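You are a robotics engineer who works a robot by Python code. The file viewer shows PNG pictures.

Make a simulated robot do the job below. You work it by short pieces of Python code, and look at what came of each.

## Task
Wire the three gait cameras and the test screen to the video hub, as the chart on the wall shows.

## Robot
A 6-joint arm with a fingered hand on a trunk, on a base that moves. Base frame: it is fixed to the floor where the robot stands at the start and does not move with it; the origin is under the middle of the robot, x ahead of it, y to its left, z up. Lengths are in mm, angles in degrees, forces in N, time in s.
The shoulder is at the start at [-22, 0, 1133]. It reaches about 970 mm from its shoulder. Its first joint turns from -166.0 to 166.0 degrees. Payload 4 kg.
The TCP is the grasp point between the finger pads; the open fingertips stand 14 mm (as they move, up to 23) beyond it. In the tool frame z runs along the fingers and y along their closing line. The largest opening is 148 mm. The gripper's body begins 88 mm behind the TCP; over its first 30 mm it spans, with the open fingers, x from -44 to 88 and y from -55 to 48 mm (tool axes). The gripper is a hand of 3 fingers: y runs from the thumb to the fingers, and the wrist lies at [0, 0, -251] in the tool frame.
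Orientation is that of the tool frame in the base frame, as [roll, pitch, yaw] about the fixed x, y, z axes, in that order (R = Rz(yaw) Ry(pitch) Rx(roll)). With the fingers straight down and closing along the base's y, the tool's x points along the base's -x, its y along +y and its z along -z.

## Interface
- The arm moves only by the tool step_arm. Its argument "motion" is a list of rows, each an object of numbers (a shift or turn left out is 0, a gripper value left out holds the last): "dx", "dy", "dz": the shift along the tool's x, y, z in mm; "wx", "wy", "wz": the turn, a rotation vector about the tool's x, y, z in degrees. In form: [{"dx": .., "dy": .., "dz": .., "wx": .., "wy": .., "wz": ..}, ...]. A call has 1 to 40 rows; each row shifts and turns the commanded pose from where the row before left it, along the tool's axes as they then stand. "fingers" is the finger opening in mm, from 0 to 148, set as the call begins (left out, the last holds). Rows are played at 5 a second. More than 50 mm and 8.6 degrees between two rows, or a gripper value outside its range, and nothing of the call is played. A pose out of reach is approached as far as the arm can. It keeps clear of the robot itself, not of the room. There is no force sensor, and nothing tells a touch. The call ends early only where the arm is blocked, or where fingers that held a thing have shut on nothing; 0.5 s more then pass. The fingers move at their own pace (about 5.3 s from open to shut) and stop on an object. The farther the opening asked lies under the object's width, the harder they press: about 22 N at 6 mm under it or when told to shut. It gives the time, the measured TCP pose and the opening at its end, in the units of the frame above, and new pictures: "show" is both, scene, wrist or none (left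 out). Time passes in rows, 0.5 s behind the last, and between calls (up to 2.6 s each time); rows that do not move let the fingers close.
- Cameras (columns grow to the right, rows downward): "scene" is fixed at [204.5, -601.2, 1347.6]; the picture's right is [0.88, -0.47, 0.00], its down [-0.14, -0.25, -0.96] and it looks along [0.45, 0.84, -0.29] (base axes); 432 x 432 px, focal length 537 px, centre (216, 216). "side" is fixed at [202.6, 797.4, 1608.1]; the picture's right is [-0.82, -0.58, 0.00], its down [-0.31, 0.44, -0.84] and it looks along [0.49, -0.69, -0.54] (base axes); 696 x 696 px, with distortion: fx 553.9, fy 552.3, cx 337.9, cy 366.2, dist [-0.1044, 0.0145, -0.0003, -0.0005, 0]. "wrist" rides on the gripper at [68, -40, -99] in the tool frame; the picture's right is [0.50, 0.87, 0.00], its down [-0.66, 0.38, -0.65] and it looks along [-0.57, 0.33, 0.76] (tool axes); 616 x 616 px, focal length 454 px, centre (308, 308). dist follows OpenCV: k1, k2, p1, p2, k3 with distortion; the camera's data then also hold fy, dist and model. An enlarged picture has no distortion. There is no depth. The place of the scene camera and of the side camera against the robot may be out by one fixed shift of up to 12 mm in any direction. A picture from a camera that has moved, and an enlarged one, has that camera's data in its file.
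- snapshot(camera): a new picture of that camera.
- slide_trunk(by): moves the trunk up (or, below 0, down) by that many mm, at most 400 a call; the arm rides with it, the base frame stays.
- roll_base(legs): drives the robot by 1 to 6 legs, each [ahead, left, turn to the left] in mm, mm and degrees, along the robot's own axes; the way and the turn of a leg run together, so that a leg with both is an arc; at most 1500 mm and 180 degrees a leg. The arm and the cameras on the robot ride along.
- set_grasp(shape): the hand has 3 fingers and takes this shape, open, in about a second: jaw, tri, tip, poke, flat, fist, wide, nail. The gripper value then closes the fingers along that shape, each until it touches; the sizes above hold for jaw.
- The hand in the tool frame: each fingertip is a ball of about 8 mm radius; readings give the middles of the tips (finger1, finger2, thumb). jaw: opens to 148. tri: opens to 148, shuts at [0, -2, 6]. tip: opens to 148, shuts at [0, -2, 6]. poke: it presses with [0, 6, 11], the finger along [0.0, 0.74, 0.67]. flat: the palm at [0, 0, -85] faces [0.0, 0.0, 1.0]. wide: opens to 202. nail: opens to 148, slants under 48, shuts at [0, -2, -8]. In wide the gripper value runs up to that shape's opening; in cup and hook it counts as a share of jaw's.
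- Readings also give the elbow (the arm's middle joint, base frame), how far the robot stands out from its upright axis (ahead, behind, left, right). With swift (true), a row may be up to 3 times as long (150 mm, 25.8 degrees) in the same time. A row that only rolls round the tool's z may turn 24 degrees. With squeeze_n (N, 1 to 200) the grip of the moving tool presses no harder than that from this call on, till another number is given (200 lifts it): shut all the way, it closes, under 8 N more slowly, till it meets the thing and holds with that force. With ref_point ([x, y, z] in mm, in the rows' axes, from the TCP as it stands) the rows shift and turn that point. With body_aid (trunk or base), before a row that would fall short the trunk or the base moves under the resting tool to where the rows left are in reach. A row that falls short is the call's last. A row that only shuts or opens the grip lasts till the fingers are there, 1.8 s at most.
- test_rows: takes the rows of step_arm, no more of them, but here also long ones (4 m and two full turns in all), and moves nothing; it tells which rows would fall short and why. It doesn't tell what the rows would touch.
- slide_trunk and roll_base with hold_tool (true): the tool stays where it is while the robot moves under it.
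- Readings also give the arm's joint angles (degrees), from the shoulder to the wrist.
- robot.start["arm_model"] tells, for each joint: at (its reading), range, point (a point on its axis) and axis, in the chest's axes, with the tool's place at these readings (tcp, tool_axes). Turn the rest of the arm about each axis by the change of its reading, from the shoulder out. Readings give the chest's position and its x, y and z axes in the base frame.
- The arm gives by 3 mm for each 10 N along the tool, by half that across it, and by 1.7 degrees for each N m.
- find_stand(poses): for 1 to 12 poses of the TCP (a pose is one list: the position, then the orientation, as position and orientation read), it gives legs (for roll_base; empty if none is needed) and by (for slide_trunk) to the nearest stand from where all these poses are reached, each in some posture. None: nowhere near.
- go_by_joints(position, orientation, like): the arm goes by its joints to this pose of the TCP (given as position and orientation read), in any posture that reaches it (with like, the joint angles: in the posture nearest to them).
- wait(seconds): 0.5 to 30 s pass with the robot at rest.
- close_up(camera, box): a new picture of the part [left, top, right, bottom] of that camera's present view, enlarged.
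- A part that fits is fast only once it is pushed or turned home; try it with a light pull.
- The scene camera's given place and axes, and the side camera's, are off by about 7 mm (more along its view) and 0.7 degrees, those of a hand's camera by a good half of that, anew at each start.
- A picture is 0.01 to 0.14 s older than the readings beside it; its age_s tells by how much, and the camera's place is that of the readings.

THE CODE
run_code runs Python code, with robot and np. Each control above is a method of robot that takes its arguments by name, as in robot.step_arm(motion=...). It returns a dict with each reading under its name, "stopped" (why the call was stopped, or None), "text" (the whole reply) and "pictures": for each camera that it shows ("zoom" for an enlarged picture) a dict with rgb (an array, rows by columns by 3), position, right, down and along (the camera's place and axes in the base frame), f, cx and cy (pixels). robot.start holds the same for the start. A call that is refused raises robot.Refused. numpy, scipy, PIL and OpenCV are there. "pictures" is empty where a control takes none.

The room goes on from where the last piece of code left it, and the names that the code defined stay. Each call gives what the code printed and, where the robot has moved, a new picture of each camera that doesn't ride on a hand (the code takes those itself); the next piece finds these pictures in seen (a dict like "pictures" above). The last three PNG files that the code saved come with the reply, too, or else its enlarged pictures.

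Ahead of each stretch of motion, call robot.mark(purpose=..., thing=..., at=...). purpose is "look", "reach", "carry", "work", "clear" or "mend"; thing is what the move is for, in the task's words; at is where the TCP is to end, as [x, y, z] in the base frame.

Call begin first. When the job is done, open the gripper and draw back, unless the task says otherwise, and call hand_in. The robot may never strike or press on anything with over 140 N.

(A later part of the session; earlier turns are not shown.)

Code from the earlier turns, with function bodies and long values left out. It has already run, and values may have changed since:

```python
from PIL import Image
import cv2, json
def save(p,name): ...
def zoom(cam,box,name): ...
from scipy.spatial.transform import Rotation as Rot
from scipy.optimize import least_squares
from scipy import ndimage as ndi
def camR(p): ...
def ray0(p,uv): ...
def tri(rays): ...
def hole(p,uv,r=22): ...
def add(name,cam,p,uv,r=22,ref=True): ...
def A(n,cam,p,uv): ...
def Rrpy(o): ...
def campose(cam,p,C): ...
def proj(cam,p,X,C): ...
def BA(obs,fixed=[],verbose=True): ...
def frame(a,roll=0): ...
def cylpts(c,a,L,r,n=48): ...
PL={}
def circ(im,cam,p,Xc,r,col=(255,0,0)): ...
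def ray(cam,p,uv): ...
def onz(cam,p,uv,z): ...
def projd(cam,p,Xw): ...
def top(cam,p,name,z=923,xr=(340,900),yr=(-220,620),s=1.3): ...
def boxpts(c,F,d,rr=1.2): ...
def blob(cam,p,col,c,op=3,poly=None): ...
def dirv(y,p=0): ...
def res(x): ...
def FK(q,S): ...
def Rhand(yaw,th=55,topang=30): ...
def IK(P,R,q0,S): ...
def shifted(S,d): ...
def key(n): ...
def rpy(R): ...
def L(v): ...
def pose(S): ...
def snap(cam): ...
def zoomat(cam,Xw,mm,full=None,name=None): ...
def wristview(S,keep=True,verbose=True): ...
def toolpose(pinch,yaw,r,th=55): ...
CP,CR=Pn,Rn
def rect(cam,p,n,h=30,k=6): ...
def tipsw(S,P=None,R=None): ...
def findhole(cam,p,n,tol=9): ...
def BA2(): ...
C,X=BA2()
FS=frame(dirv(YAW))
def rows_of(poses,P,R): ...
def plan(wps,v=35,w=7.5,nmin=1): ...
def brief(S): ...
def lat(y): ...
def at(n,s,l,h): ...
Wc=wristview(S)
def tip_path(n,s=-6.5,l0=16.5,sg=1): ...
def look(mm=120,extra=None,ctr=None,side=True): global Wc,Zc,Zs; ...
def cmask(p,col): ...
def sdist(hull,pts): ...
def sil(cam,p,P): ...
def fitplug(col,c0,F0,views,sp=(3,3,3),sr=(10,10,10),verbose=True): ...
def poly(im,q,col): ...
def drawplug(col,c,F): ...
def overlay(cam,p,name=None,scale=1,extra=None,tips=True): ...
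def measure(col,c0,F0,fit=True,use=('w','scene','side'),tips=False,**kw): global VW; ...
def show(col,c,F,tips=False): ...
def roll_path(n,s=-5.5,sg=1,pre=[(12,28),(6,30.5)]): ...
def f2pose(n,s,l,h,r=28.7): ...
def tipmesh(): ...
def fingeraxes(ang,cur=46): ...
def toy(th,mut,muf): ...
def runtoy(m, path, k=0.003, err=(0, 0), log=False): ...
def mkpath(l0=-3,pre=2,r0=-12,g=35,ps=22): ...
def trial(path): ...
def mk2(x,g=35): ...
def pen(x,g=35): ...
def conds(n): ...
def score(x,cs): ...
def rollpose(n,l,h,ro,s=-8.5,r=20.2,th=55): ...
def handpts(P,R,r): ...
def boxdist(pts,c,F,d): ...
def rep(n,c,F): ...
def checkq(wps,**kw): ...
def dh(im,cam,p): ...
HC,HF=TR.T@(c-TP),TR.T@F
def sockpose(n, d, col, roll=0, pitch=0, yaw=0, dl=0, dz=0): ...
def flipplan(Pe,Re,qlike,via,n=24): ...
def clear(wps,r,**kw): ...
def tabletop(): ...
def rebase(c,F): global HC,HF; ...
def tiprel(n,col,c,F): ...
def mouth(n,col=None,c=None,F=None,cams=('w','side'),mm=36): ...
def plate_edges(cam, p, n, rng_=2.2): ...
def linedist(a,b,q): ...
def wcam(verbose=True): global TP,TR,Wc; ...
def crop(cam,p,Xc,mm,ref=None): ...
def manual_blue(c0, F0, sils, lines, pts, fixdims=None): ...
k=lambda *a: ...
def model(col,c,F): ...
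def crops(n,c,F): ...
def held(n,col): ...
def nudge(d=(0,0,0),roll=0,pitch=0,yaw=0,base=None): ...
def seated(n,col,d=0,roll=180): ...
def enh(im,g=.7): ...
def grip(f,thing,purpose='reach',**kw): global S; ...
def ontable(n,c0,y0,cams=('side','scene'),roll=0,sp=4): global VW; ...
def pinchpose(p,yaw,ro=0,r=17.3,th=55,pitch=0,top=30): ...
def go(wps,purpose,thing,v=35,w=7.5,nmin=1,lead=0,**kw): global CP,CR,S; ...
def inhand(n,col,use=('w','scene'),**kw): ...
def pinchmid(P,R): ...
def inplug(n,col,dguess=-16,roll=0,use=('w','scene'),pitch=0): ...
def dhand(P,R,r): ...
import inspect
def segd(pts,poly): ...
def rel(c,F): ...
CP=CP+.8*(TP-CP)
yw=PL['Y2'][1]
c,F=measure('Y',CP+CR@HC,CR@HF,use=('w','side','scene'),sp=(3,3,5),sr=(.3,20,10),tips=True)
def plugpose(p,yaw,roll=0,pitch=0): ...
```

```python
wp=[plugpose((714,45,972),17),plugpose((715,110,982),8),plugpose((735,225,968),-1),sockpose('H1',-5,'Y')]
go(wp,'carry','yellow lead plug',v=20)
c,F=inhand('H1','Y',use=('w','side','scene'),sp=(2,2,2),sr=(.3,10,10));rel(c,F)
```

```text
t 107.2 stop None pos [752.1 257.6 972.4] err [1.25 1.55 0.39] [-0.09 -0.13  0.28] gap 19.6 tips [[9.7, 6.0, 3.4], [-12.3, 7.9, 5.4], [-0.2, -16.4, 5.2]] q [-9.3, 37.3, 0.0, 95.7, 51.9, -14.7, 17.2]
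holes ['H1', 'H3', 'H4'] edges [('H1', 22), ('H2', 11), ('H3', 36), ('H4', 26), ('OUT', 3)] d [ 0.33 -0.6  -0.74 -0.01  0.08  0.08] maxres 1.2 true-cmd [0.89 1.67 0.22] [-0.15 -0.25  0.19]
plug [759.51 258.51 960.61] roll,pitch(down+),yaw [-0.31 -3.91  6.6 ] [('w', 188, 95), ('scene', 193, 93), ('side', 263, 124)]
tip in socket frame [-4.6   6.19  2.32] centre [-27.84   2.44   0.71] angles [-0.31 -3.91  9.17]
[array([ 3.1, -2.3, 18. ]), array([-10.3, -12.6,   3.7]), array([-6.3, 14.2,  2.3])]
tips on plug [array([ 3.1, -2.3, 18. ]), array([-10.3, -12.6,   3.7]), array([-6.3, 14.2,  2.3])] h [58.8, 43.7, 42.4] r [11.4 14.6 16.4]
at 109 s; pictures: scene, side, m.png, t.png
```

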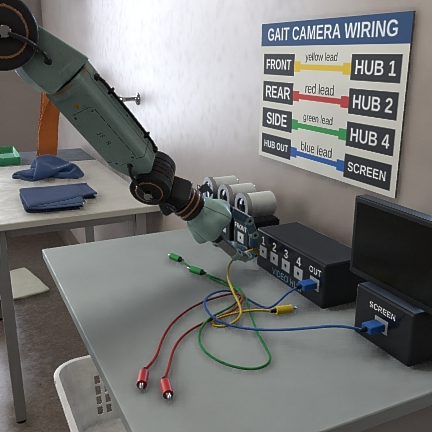

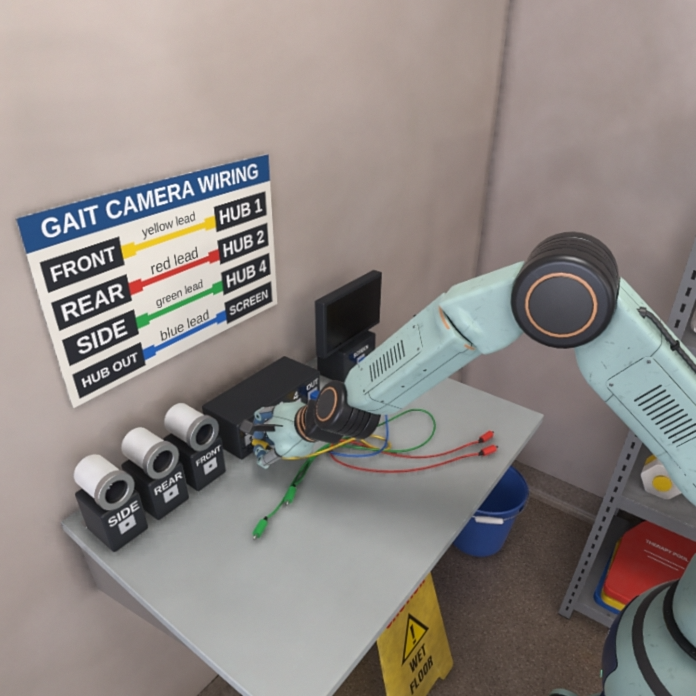

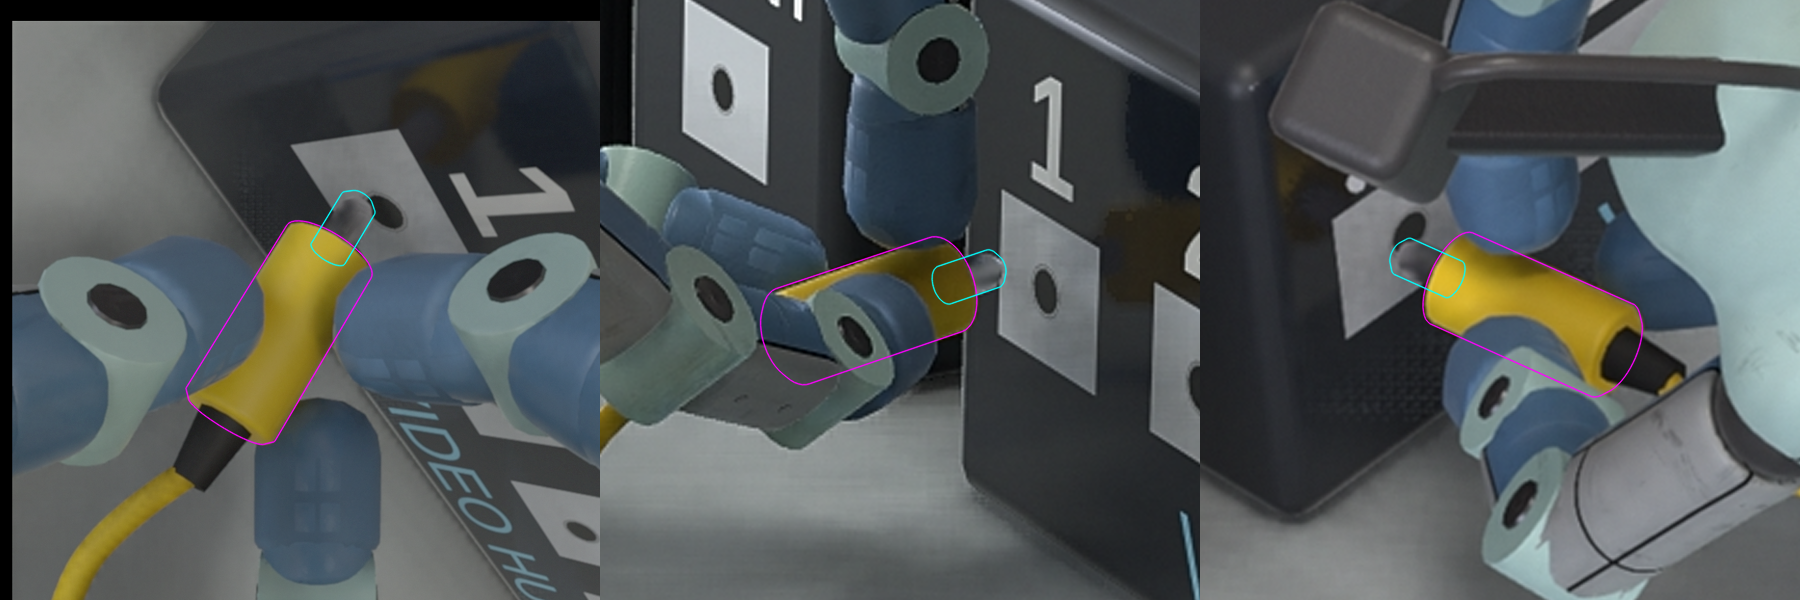

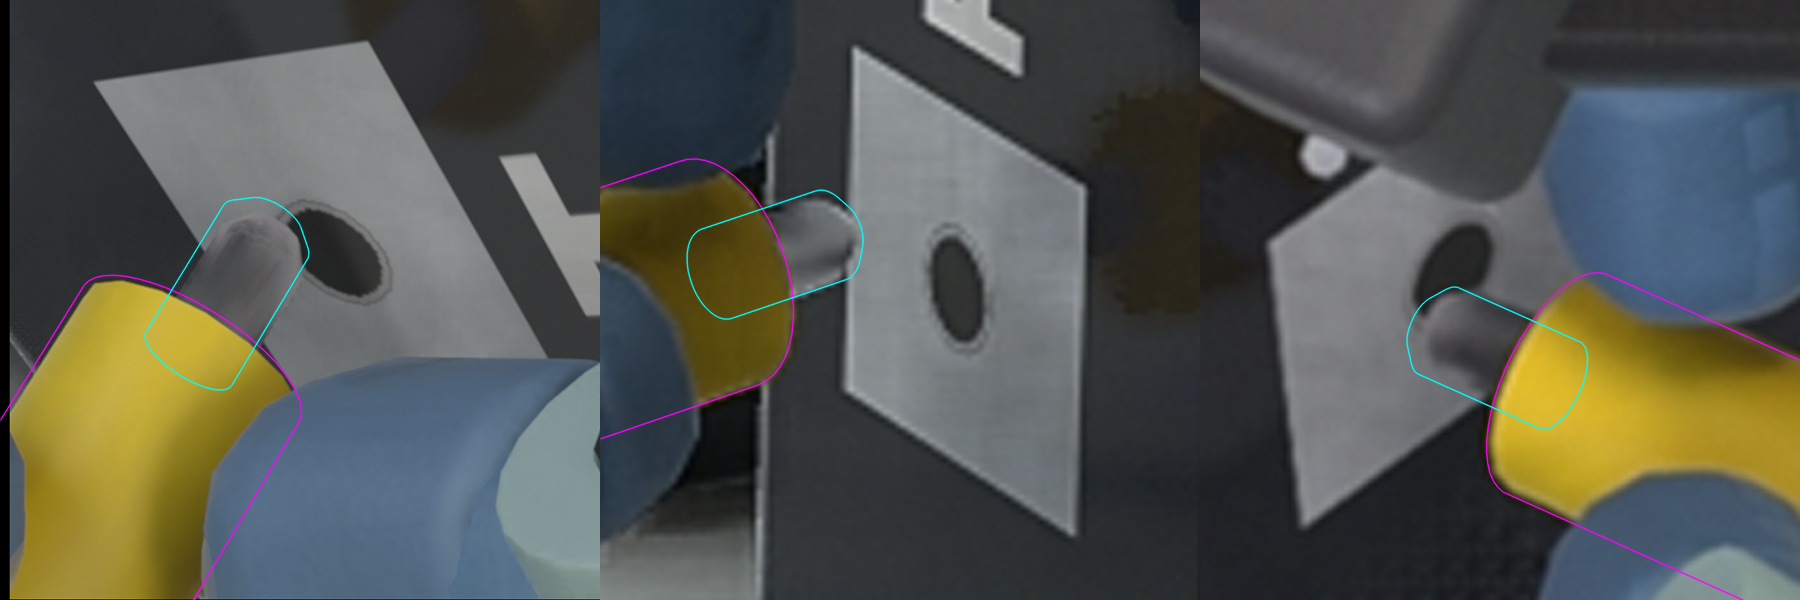

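```python
rebase(c,frame(F[:,0],0))
def inh(n,col,use=('w','side','scene')):
    c,F=inhand(n,col,use=use,sp=(2,2,2),sr=(.3,10,10));return c,F
print(rpy(frame(F[:,0],0)),rpy(F))
wp=[sockpose('H1',-1.5,'Y',yaw=1)];checkq(wp,w=4)
go(wp,'carry','yellow lead plug',w=4)
c,F=inh('H1','Y')
```

```text
[-3.975693351829396e-16, -3.909253812921555, 6.598960393521655] [-0.3135863471676508, -3.909253812921555, 6.598960393521658]
n 4 q end [-11.  39.  90.  93. -19. -17.] min [-11.  37.  90.  58. -19. -17.] max [-10.  39.  95.  93. -15.  12.] min|J6| 15.0
t 110.2 stop None pos [754.7 256.3 972.2] err [0.7  1.99 0.32] [0.06 0.08 0.24] gap 17.1 tips [[9.7, 6.0, 3.4], [-12.3, 7.9, 5.4], [-0.2, -16.4, 5.2]] q [-11.5, 38.6, 0.0, 90.0, 93.3, -18.8, -17.6]
holes [] edges [('H1', 33), ('H3', 15), ('H4', 15)] d [ 0.27 -0.58 -0.88 -0.06  0.03  0.14] maxres 1.5 true-cmd [0.4  1.66 0.17] [0.03 0.01 0.19]
plug [762.43 255.02 958.13] roll,pitch(down+),yaw [-0.01 -0.81  0.11] [('w', 179, 66), ('scene', 132, 88), ('side', 195, 60)]
tip in socket frame [-1.2   0.18 -1.43] centre [-24.77  -0.92  -1.77] angles [-0.01 -0.81  2.68]
[array([ 2.3, -1.6, 19.7]), array([-11.7, -11.6,   5.7]), array([-6.9, 15. ,  4.2])]
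at 113 s; pictures: scene, side, m.png, t.png
```

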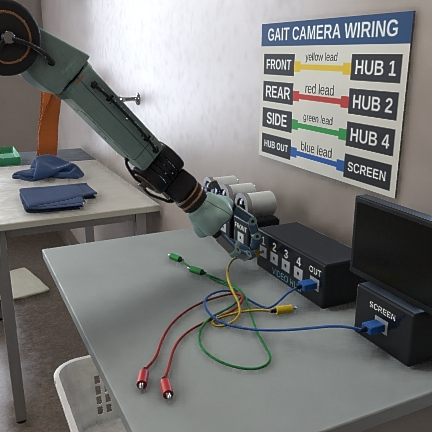

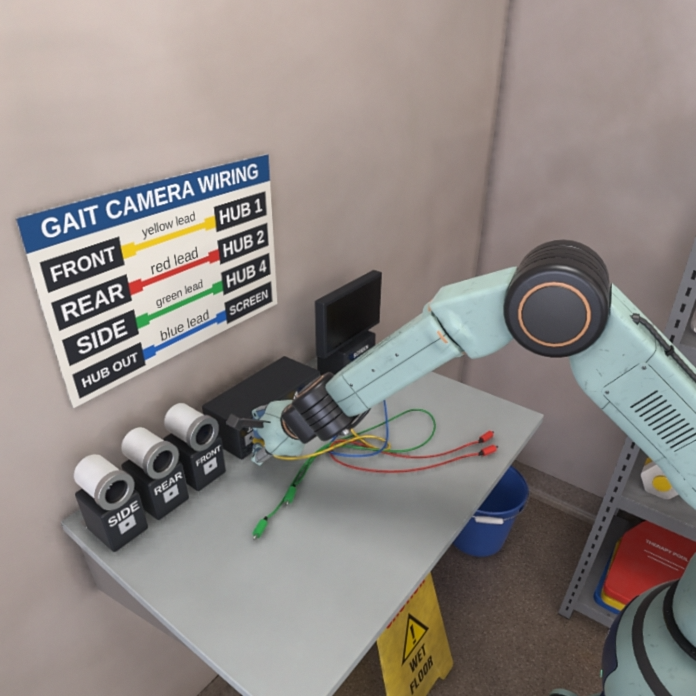

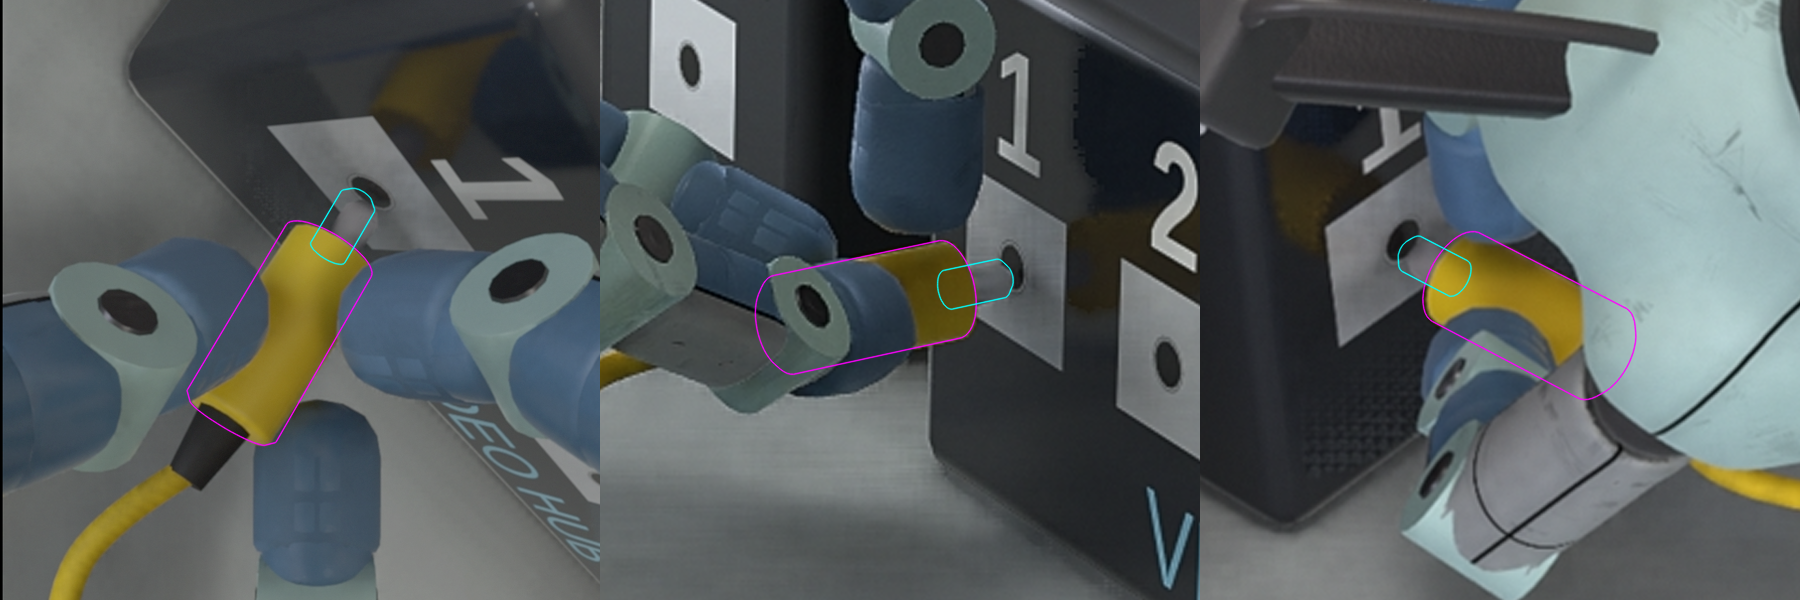

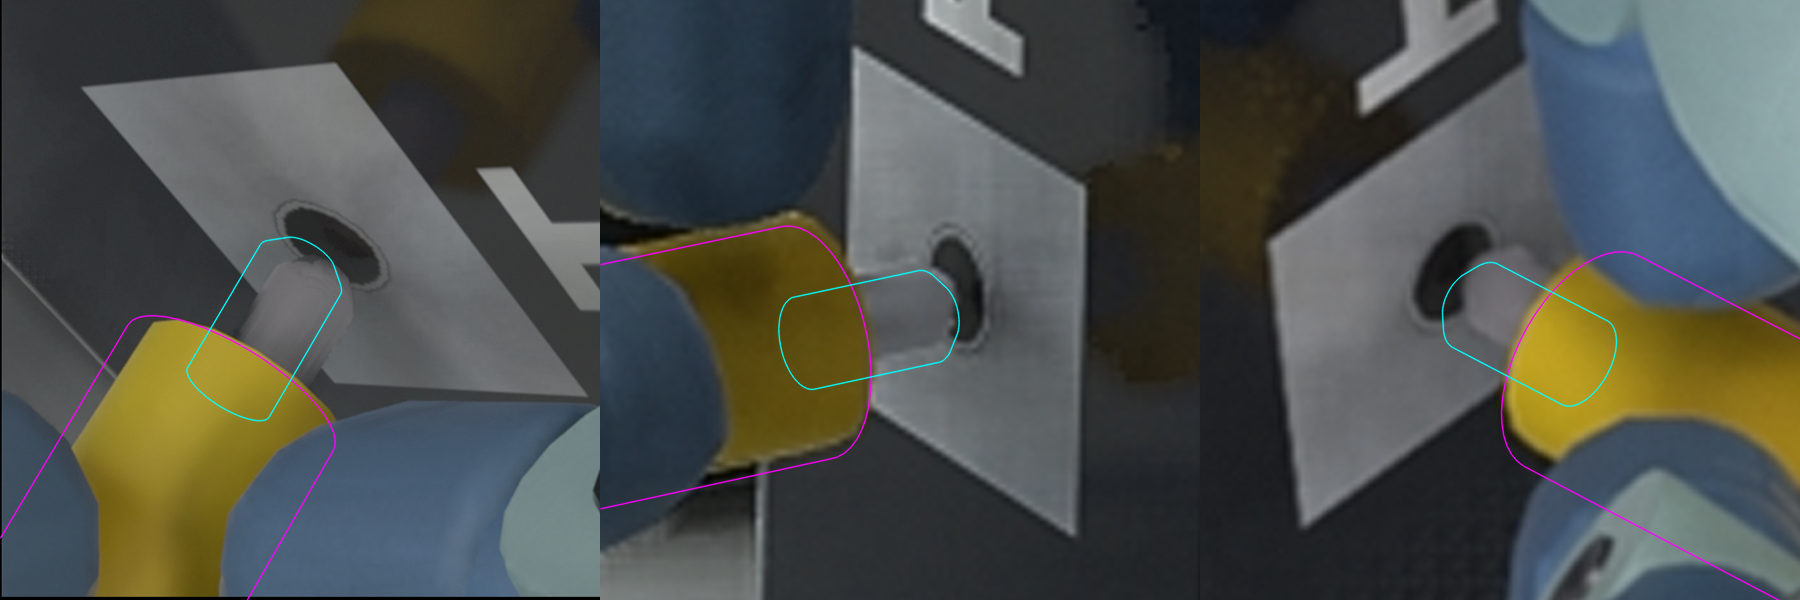

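```python
c,F=inh('H1','Y')
```

```text
holes [] edges [('H1', 33), ('H3', 17), ('H4', 15)] d [ 0.34 -0.5  -0.82 -0.05  0.03  0.12] maxres 1.4 true-cmd [0.39 1.46 0.08] [0.03 0.02 0.21]
plug [762.37 255.04 959.1 ] roll,pitch(down+),yaw [-0.   -1.4  -1.42] [('w', 181, 72), ('scene', 129, 80), ('side', 198, 66)]
tip in socket frame [-1.25 -0.43 -0.22] centre [-24.84  -0.91  -0.8 ] angles [-0.   -1.4   1.15]
[array([ 2.6, -1.8, 18.6]), array([-11.3, -12.2,   4.8]), array([-7.2, 14.6,  3.2])]
at 113 s; pictures: m.png, t.png
```

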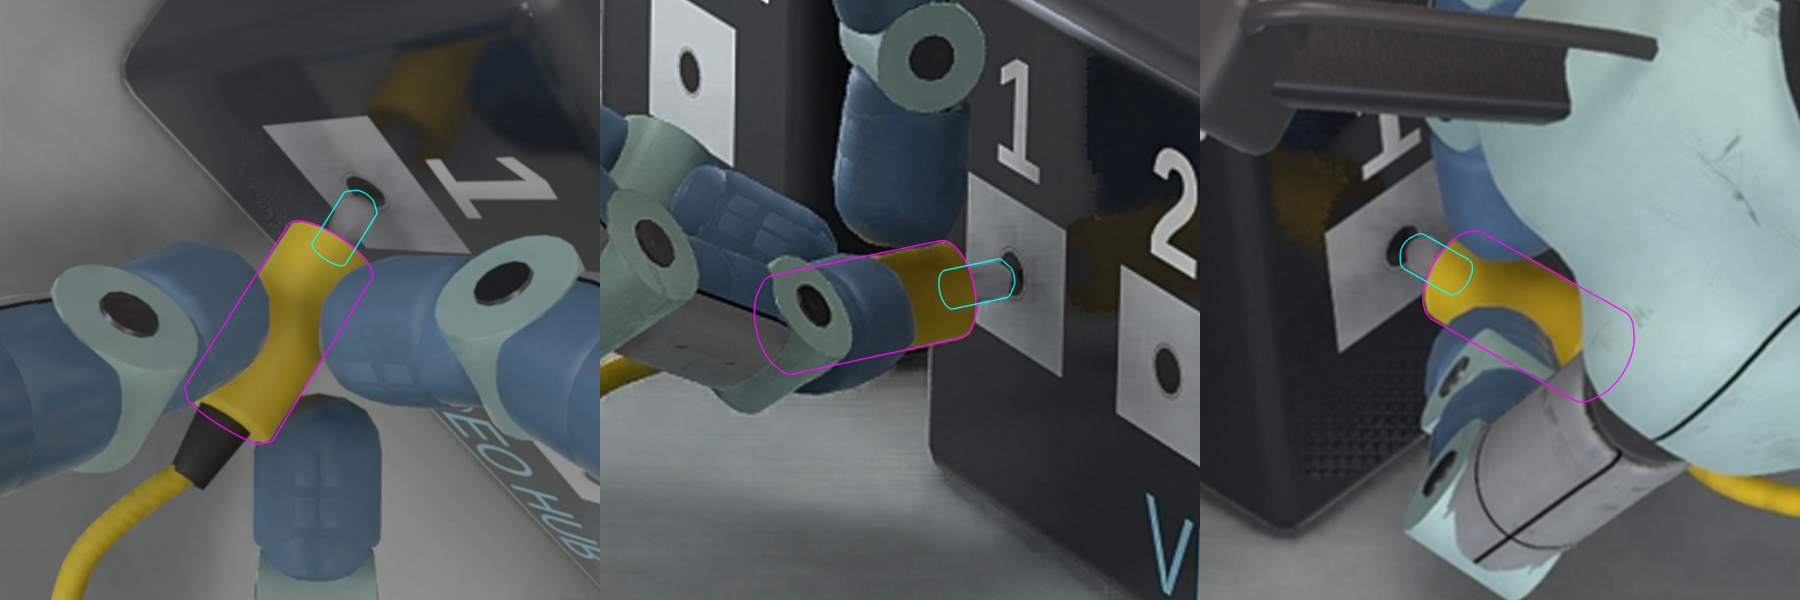

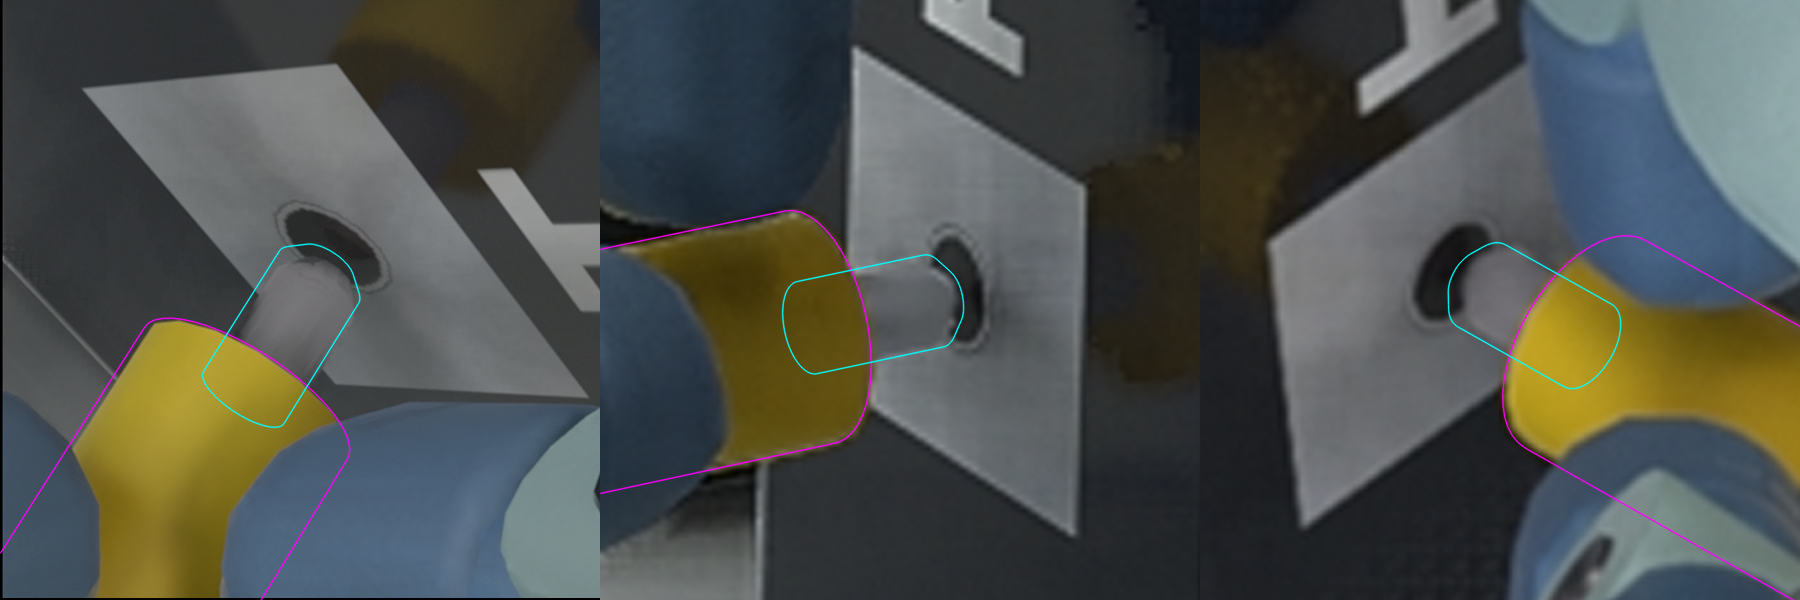

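```python
_fit0=fitplug
def fitplug(col,c0,F0,views,sp=(3,3,3),sr=(10,10,10),verbose=True):
    def un(x): return c0+x[:3],F0@Rot.from_rotvec(np.radians(x[3:])).as_matrix()
    data=[]
    for cam,p in views:
        sc=p['f']/((c0-p['position'])@camR(p)[:,2]);m=cv2.morphologyEx(cmask(p,col).astype(np.uint8),cv2.MORPH_OPEN,np.ones((3,3),np.uint8))
        l,n=ndi.label(m);h=sil(cam,p,model(col,c0,F0));pts=[]
        for i in range(1,n+1):
            b=(l==i).astype(np.uint8)
            if b.sum()<6*sc*sc: continue
            ct=max(cv2.findContours(b,cv2.RETR_EXTERNAL,cv2.CHAIN_APPROX_NONE)[0],key=len)[:,0]+.5
            d=sdist(h,ct)/sc
            if np.mean(d<4)>.35: pts.append(ct[d<8])
        if pts:
            pts=np.concatenate(pts);data.append((cam,p,pts[::max(1,int(sc/2))],sc))
    best=None;rng=np.random.default_rng(0)
    for k in range(8):
        x=np.zeros(6) if k==0 else best[1]+rng.normal(size=6)*np.r_[np.minimum(sp,1),np.minimum(sr,3)]
        for t in ((3,1.5,.7,.35) if k==0 else (1,.5,.35)):
            def res(x):
                c,F=un(x);P=model(col,c,F);r=[]
                for cam,p,pts,sc in data:
                    d=(sdist(sil(cam,p,P),pts)+.5)/sc;kk=np.where(d>0,2*t,t/2);r.append(d/np.sqrt(1+(d/kk)**2)/.5)
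                return np.r_[np.concatenate(r),x[:3]/sp,x[3:]/sr]
            s=least_squares(res,x,max_nfev=30);x=s.x
        if best is None or s.cost<best[0]: best=(s.cost,x)
    c,F=un(best[1])
    if verbose: print('plug',c,'roll,pitch(down+),yaw',np.array(rpy(F)),[(cam,len(pts),int((np.abs(sdist(sil(cam,p,model(col,c,F)),pts)+.5)/sc<.4).sum())) for cam,p,pts,sc in data])
    return c,F
rebase(c,F)
go([nudge((1,.45,.35)),nudge((6,.45,.5))],'work','yellow lead plug',v=2)
c,F=inh('H1','Y')
```

```text
t 113.8 stop None pos [758.7 254.8 971.3] err [-1.31  0.31 -1.08] [0.06 0.08 0.24] gap 15.0 tips [[12.9, 8.3, 5.8], [-13.0, 7.9, 5.3], [0.3, -16.1, 5.8]] q [-11.4, 39.3, 0.0, 88.8, 95.0, -18.7, -19.4]
holes ['H1', 'H3', 'H4'] edges [('H1', 21), ('H2', 8), ('H3', 36), ('H4', 18)] d [-0.12 -0.06 -0.14 -0.05  0.12  0.06] maxres 1.6 true-cmd [-0.69  1.27 -0.91] [0.07 0.04 0.17]
Traceback (most recent call last):
  File "code63", line 5, in inhand
    c,F=measure(col,CP+CR@HC,CR@HF,use=use,**(kw or dict(sp=(2,1.5,1.5),sr=(6,6,6))));tiprel(n,col,c,F)
        ~~~~~~~^^^^^^^^^^^^^^^^^^^^^^^^^^^^^^^^^^^^^^^^^^^^^^^^^^^^^^^^^^^^^^^^^^^^^^
  File "code21", line 81, in measure
    c,F=fitplug(col,c0,F0,[v for v in VW if v[0] in use],**kw) if fit else (c0,F0)
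        ~~~~~~~^^^^^^^^^^^^^^^^^^^^^^^^^^^^^^^^^^^^^^^^^^^^^^^
  File "code90", line 25, in fitplug
    s=least_squares(res,x,max_nfev=30);x=s.x
  File "code90", line 24, in res
    return np.r_[np.concatenate(r),x[:3]/sp,x[3:]/sr]
                 ~~~~~~~~~~~~~~^^^
ValueError: need at least one array to concatenate
at 114 s; pictures: scene, side, 922_zoom.png, 924_zoom.png, 926_zoom.png
```

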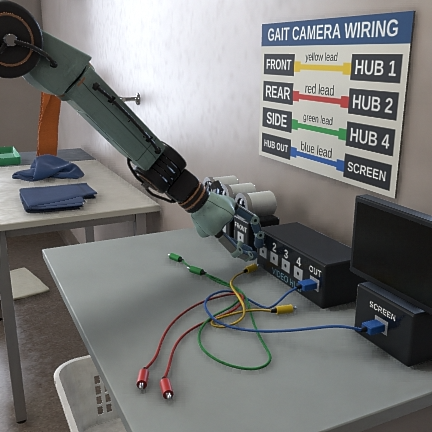

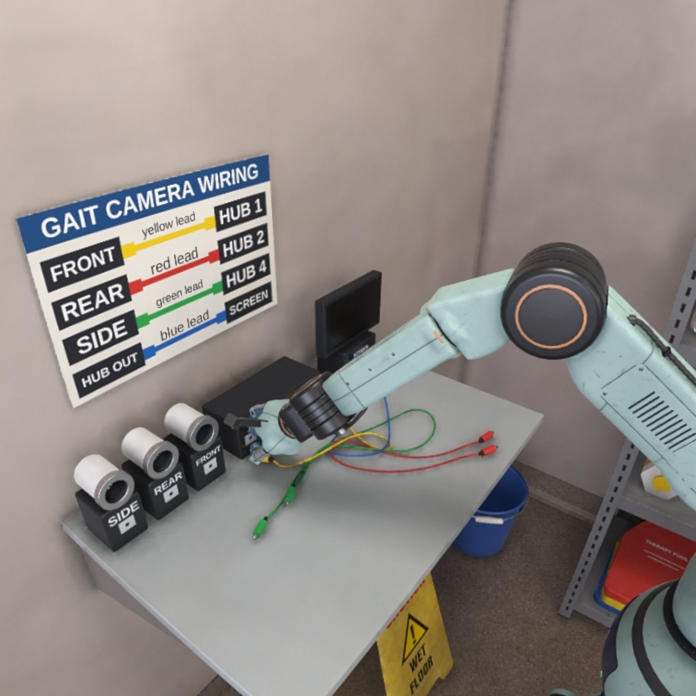

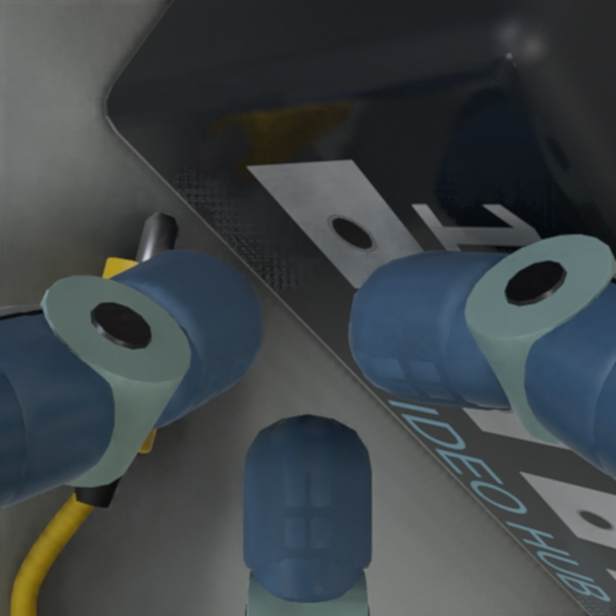

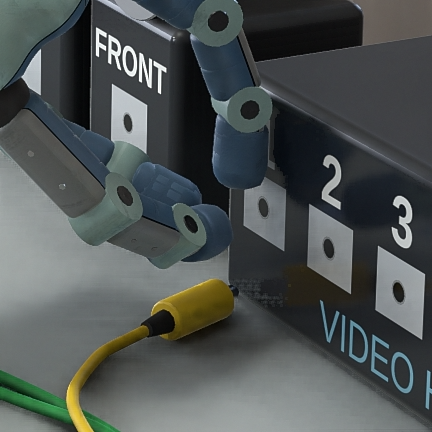

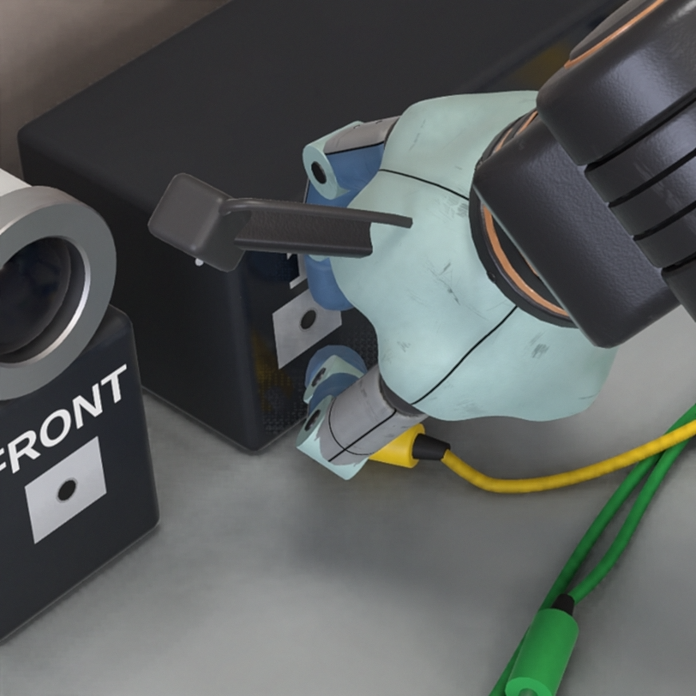

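```python
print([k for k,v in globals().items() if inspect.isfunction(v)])
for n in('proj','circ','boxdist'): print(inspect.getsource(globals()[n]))
c,F=ontable('Y2',(761,256),-3,cams=('w','side','scene'))
def wire(boxes):
    def f(im,cam,p):
        for o,lo,hi in boxes:
            for ax in range(3):
                for i in(0,1):
                    for j in(0,1):
                        a=np.array(lo,float);b=a.copy();k1,k2=[k for k in range(3) if k!=ax]
                        a[k1]=b[k1]=(lo,hi)[i][k1];a[k2]=b[k2]=(lo,hi)[j][k2];b[ax]=hi[ax]
                        q=[tuple(np.round(proj(cam,p,o+FS@v,C)-.5).astype(int).tolist()) for v in(a,b)]
                        cv2.line(im,q[0],q[1],(255,60,60),1,cv2.LINE_AA)
    return f
BX=[(X['H1'],(0,-206,-40),(60,30,42)),(X['FRONT'],(0,-30,-40),(60,30,42))]
K=X['H1']+FS@[0,40,30]
ims=[cv2.resize(overlay(cam,zoomat(cam,K,150),None,s,wire(BX),False),(900,900)) for cam,s in(('scene',2),('side',1.3))]
Image.fromarray(np.hstack(ims)).save('a.png');overlay('w',Wc,'b.png',1.6,wire(BX),False);
```

```text
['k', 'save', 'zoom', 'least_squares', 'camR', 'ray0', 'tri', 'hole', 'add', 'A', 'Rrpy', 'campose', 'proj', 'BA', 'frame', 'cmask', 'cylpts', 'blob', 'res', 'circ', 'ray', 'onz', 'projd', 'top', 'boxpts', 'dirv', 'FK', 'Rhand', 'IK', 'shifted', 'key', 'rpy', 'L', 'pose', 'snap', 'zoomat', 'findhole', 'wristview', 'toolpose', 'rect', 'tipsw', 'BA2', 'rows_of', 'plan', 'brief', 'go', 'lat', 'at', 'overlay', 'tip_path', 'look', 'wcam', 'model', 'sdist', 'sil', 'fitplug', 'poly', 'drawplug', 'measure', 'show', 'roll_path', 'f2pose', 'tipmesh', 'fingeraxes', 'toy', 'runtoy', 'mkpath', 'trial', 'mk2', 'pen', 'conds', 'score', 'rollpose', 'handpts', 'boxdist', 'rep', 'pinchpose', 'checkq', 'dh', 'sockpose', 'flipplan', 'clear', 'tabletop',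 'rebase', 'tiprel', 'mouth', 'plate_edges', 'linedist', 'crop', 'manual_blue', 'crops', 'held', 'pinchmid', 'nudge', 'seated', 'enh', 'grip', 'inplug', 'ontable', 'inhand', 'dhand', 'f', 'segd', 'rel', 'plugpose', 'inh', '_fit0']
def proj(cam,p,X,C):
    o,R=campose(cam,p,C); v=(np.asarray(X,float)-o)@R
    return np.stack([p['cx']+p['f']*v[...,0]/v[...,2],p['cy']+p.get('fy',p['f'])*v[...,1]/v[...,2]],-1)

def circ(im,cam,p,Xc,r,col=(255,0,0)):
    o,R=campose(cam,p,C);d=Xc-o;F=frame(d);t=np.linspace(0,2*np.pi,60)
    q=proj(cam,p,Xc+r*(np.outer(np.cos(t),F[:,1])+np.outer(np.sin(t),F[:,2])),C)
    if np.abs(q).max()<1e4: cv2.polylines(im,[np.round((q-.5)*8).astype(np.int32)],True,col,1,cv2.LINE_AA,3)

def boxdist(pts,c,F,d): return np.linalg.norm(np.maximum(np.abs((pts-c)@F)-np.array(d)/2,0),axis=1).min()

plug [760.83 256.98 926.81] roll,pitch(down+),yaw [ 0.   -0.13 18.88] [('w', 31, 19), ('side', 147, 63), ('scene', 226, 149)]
at 114 s; pictures: m.png, a.png, b.png
```

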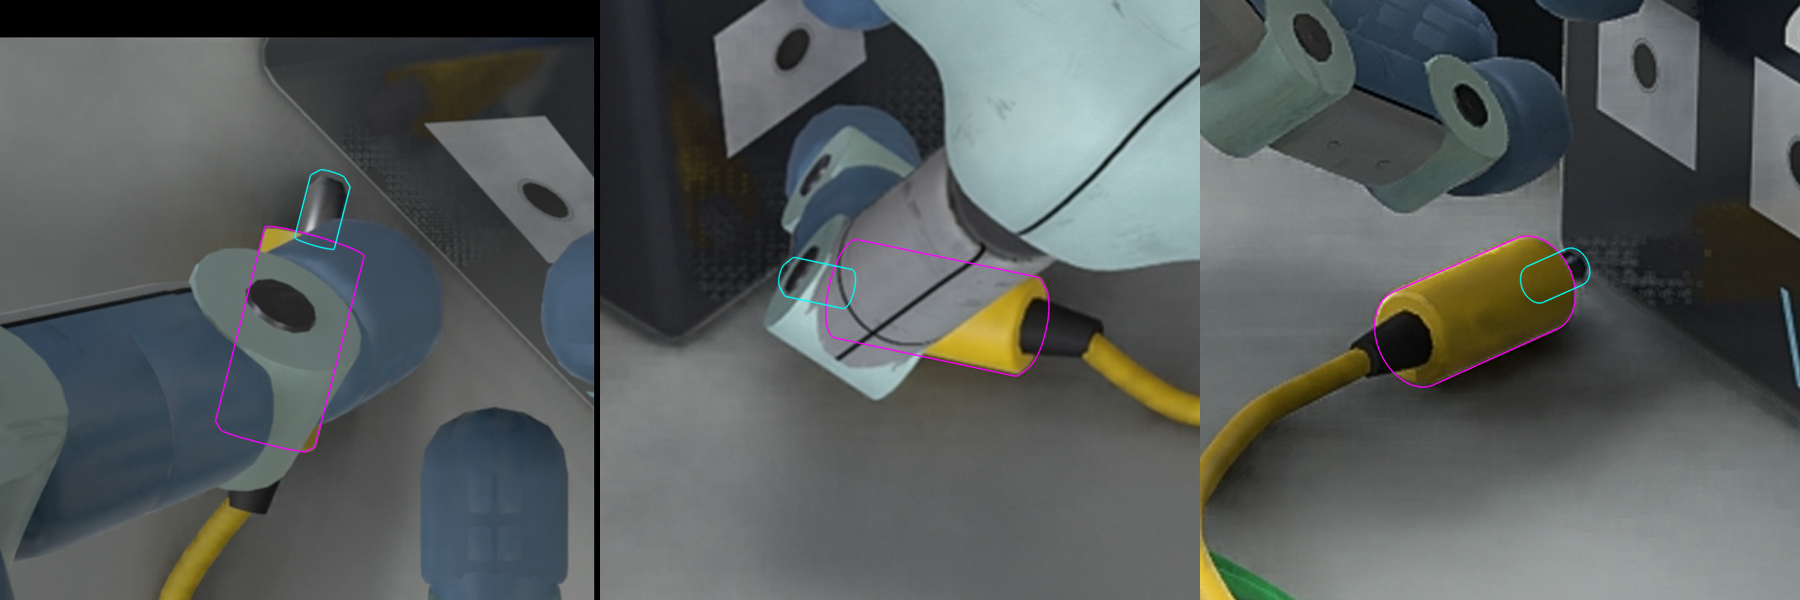

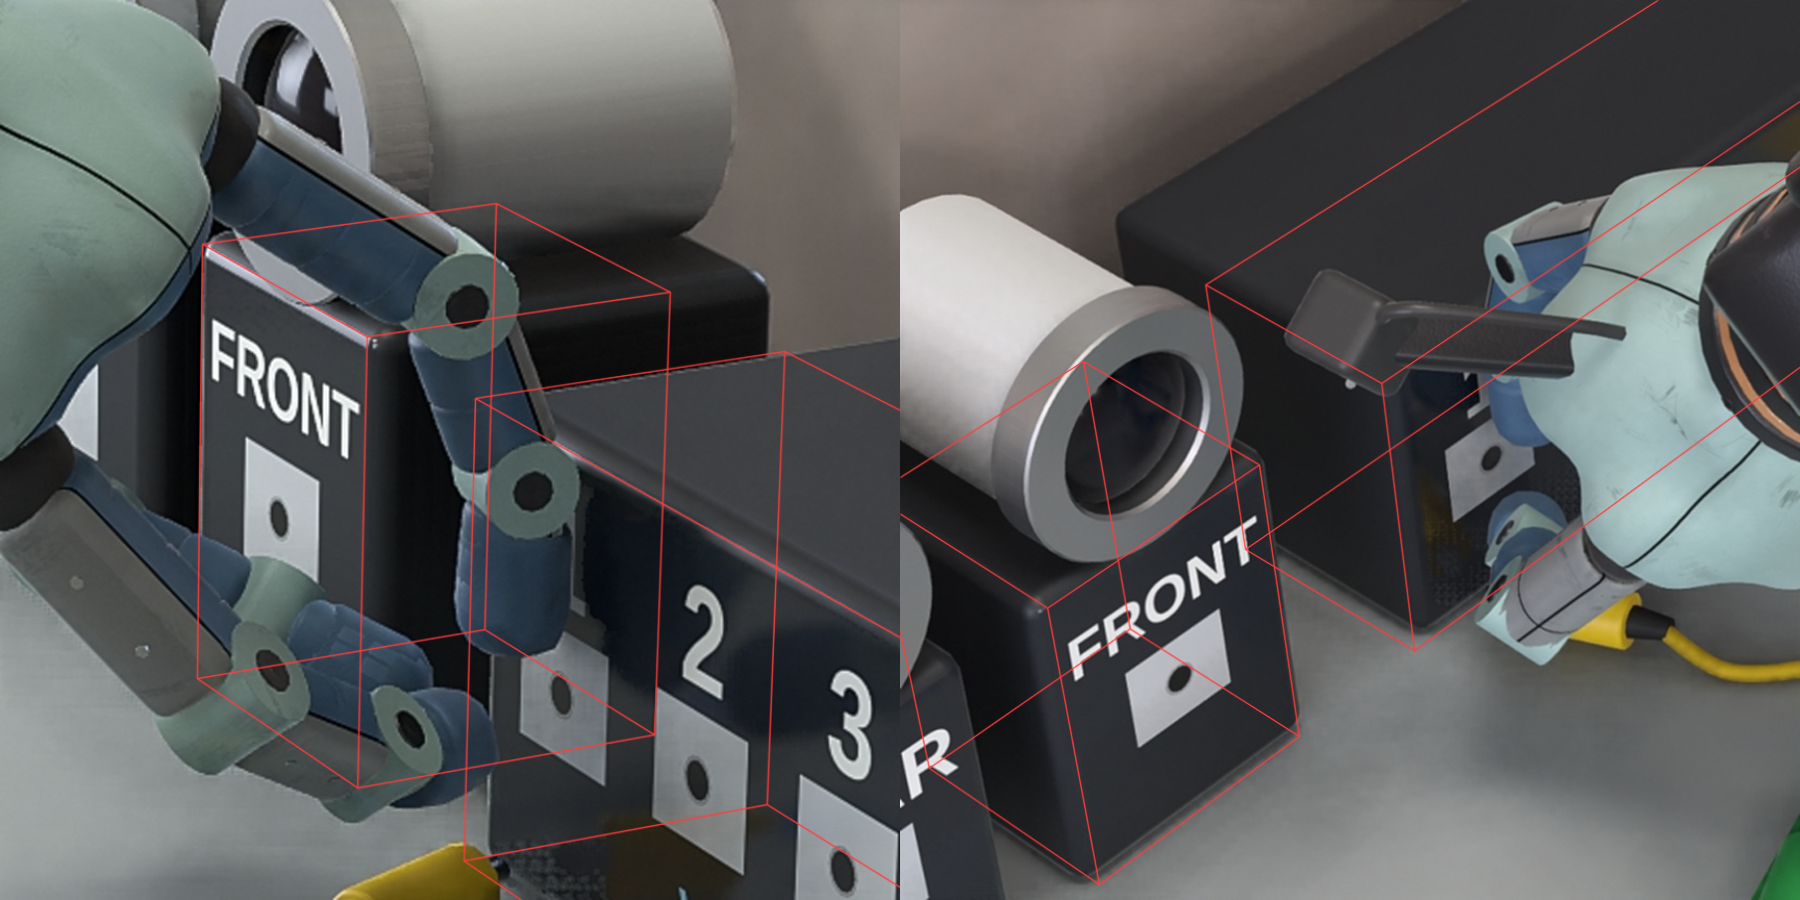

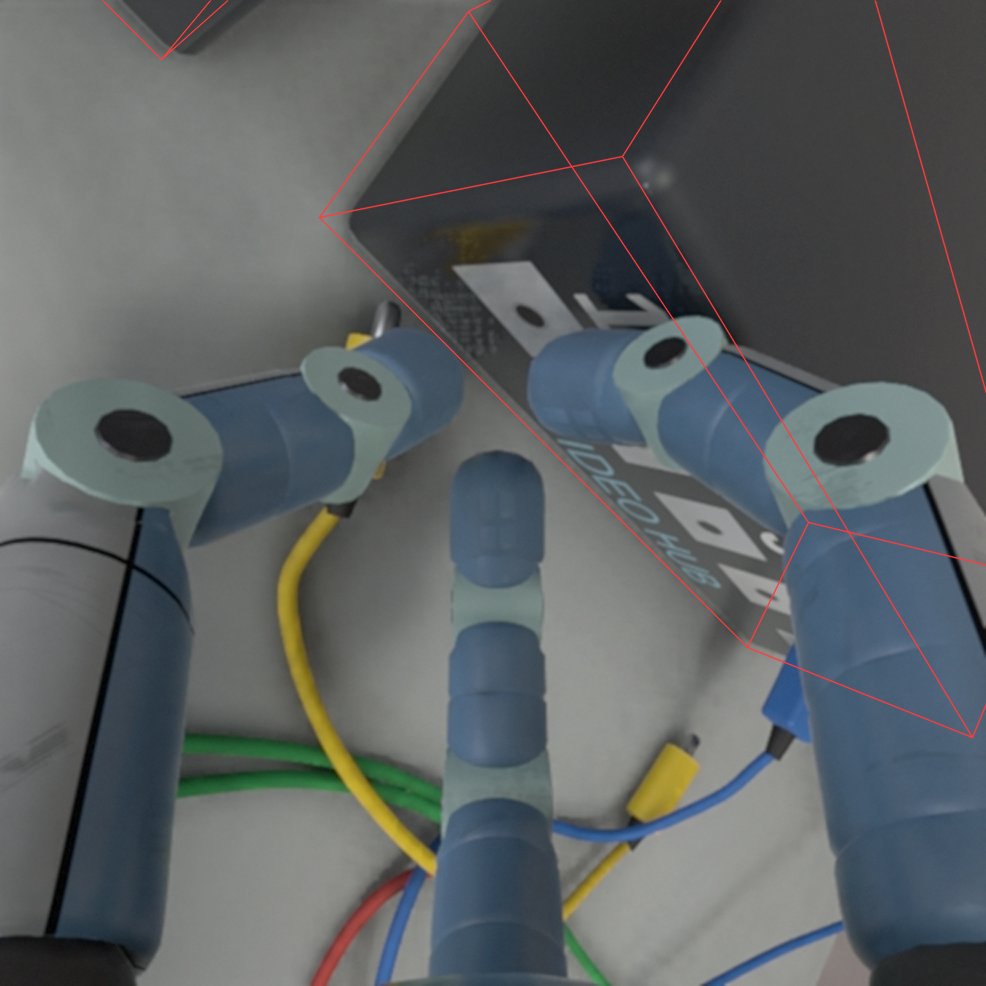

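```python
sph=np.random.default_rng(1).normal(size=(400,3));sph/=np.linalg.norm(sph,axis=1)[:,None]
def rbox(o,lo,hi,R):
    lo=np.array(lo)+R;hi=np.array(hi)-R
    return np.concatenate([o+FS@np.array([x,y,z])+R*sph for x in(lo[0],hi[0]) for y in(lo[1],hi[1]) for z in(lo[2],hi[2])])
def dsil(P):
    def f(im,cam,p):
        q=proj(cam,p,P,C);h=cv2.convexHull(q.astype(np.float32))[:,0]
        for a,b in zip(h,np.roll(h,1,0)):
            n=int(min(400,np.linalg.norm(a-b)/12))+1
            for u in np.linspace(a,b,n,endpoint=False):
                if np.abs(u).max()<5000: cv2.circle(im,tuple(np.round((u-.5)*8).astype(int).tolist()),6,(255,60,60),-1,cv2.LINE_AA,3)
    return f
HB=rbox(X['H1'],(0.3,-60,-40),(92,24,42),4)
def gam(p): return dict(p,rgb=(255*(np.asarray(p['rgb'])/255.)**.55).astype(np.uint8))
ims=[cv2.resize(overlay(cam,gam(zoomat(cam,X['H1']+FS@k,120)),None,s,dsil(HB),False),(900,900)) for cam,s,k in(('scene',2,[30,24,15]),('side',1.3,[40,24,10]))]
Image.fromarray(np.hstack(ims)).save('a.png');overlay('w',zoomat('wrist',X['H1']+FS@[0,24,0],90,Wc),'b.png',1.6,dsil(HB),False);
```

```text
at 114 s; pictures: a.png, b.png
```

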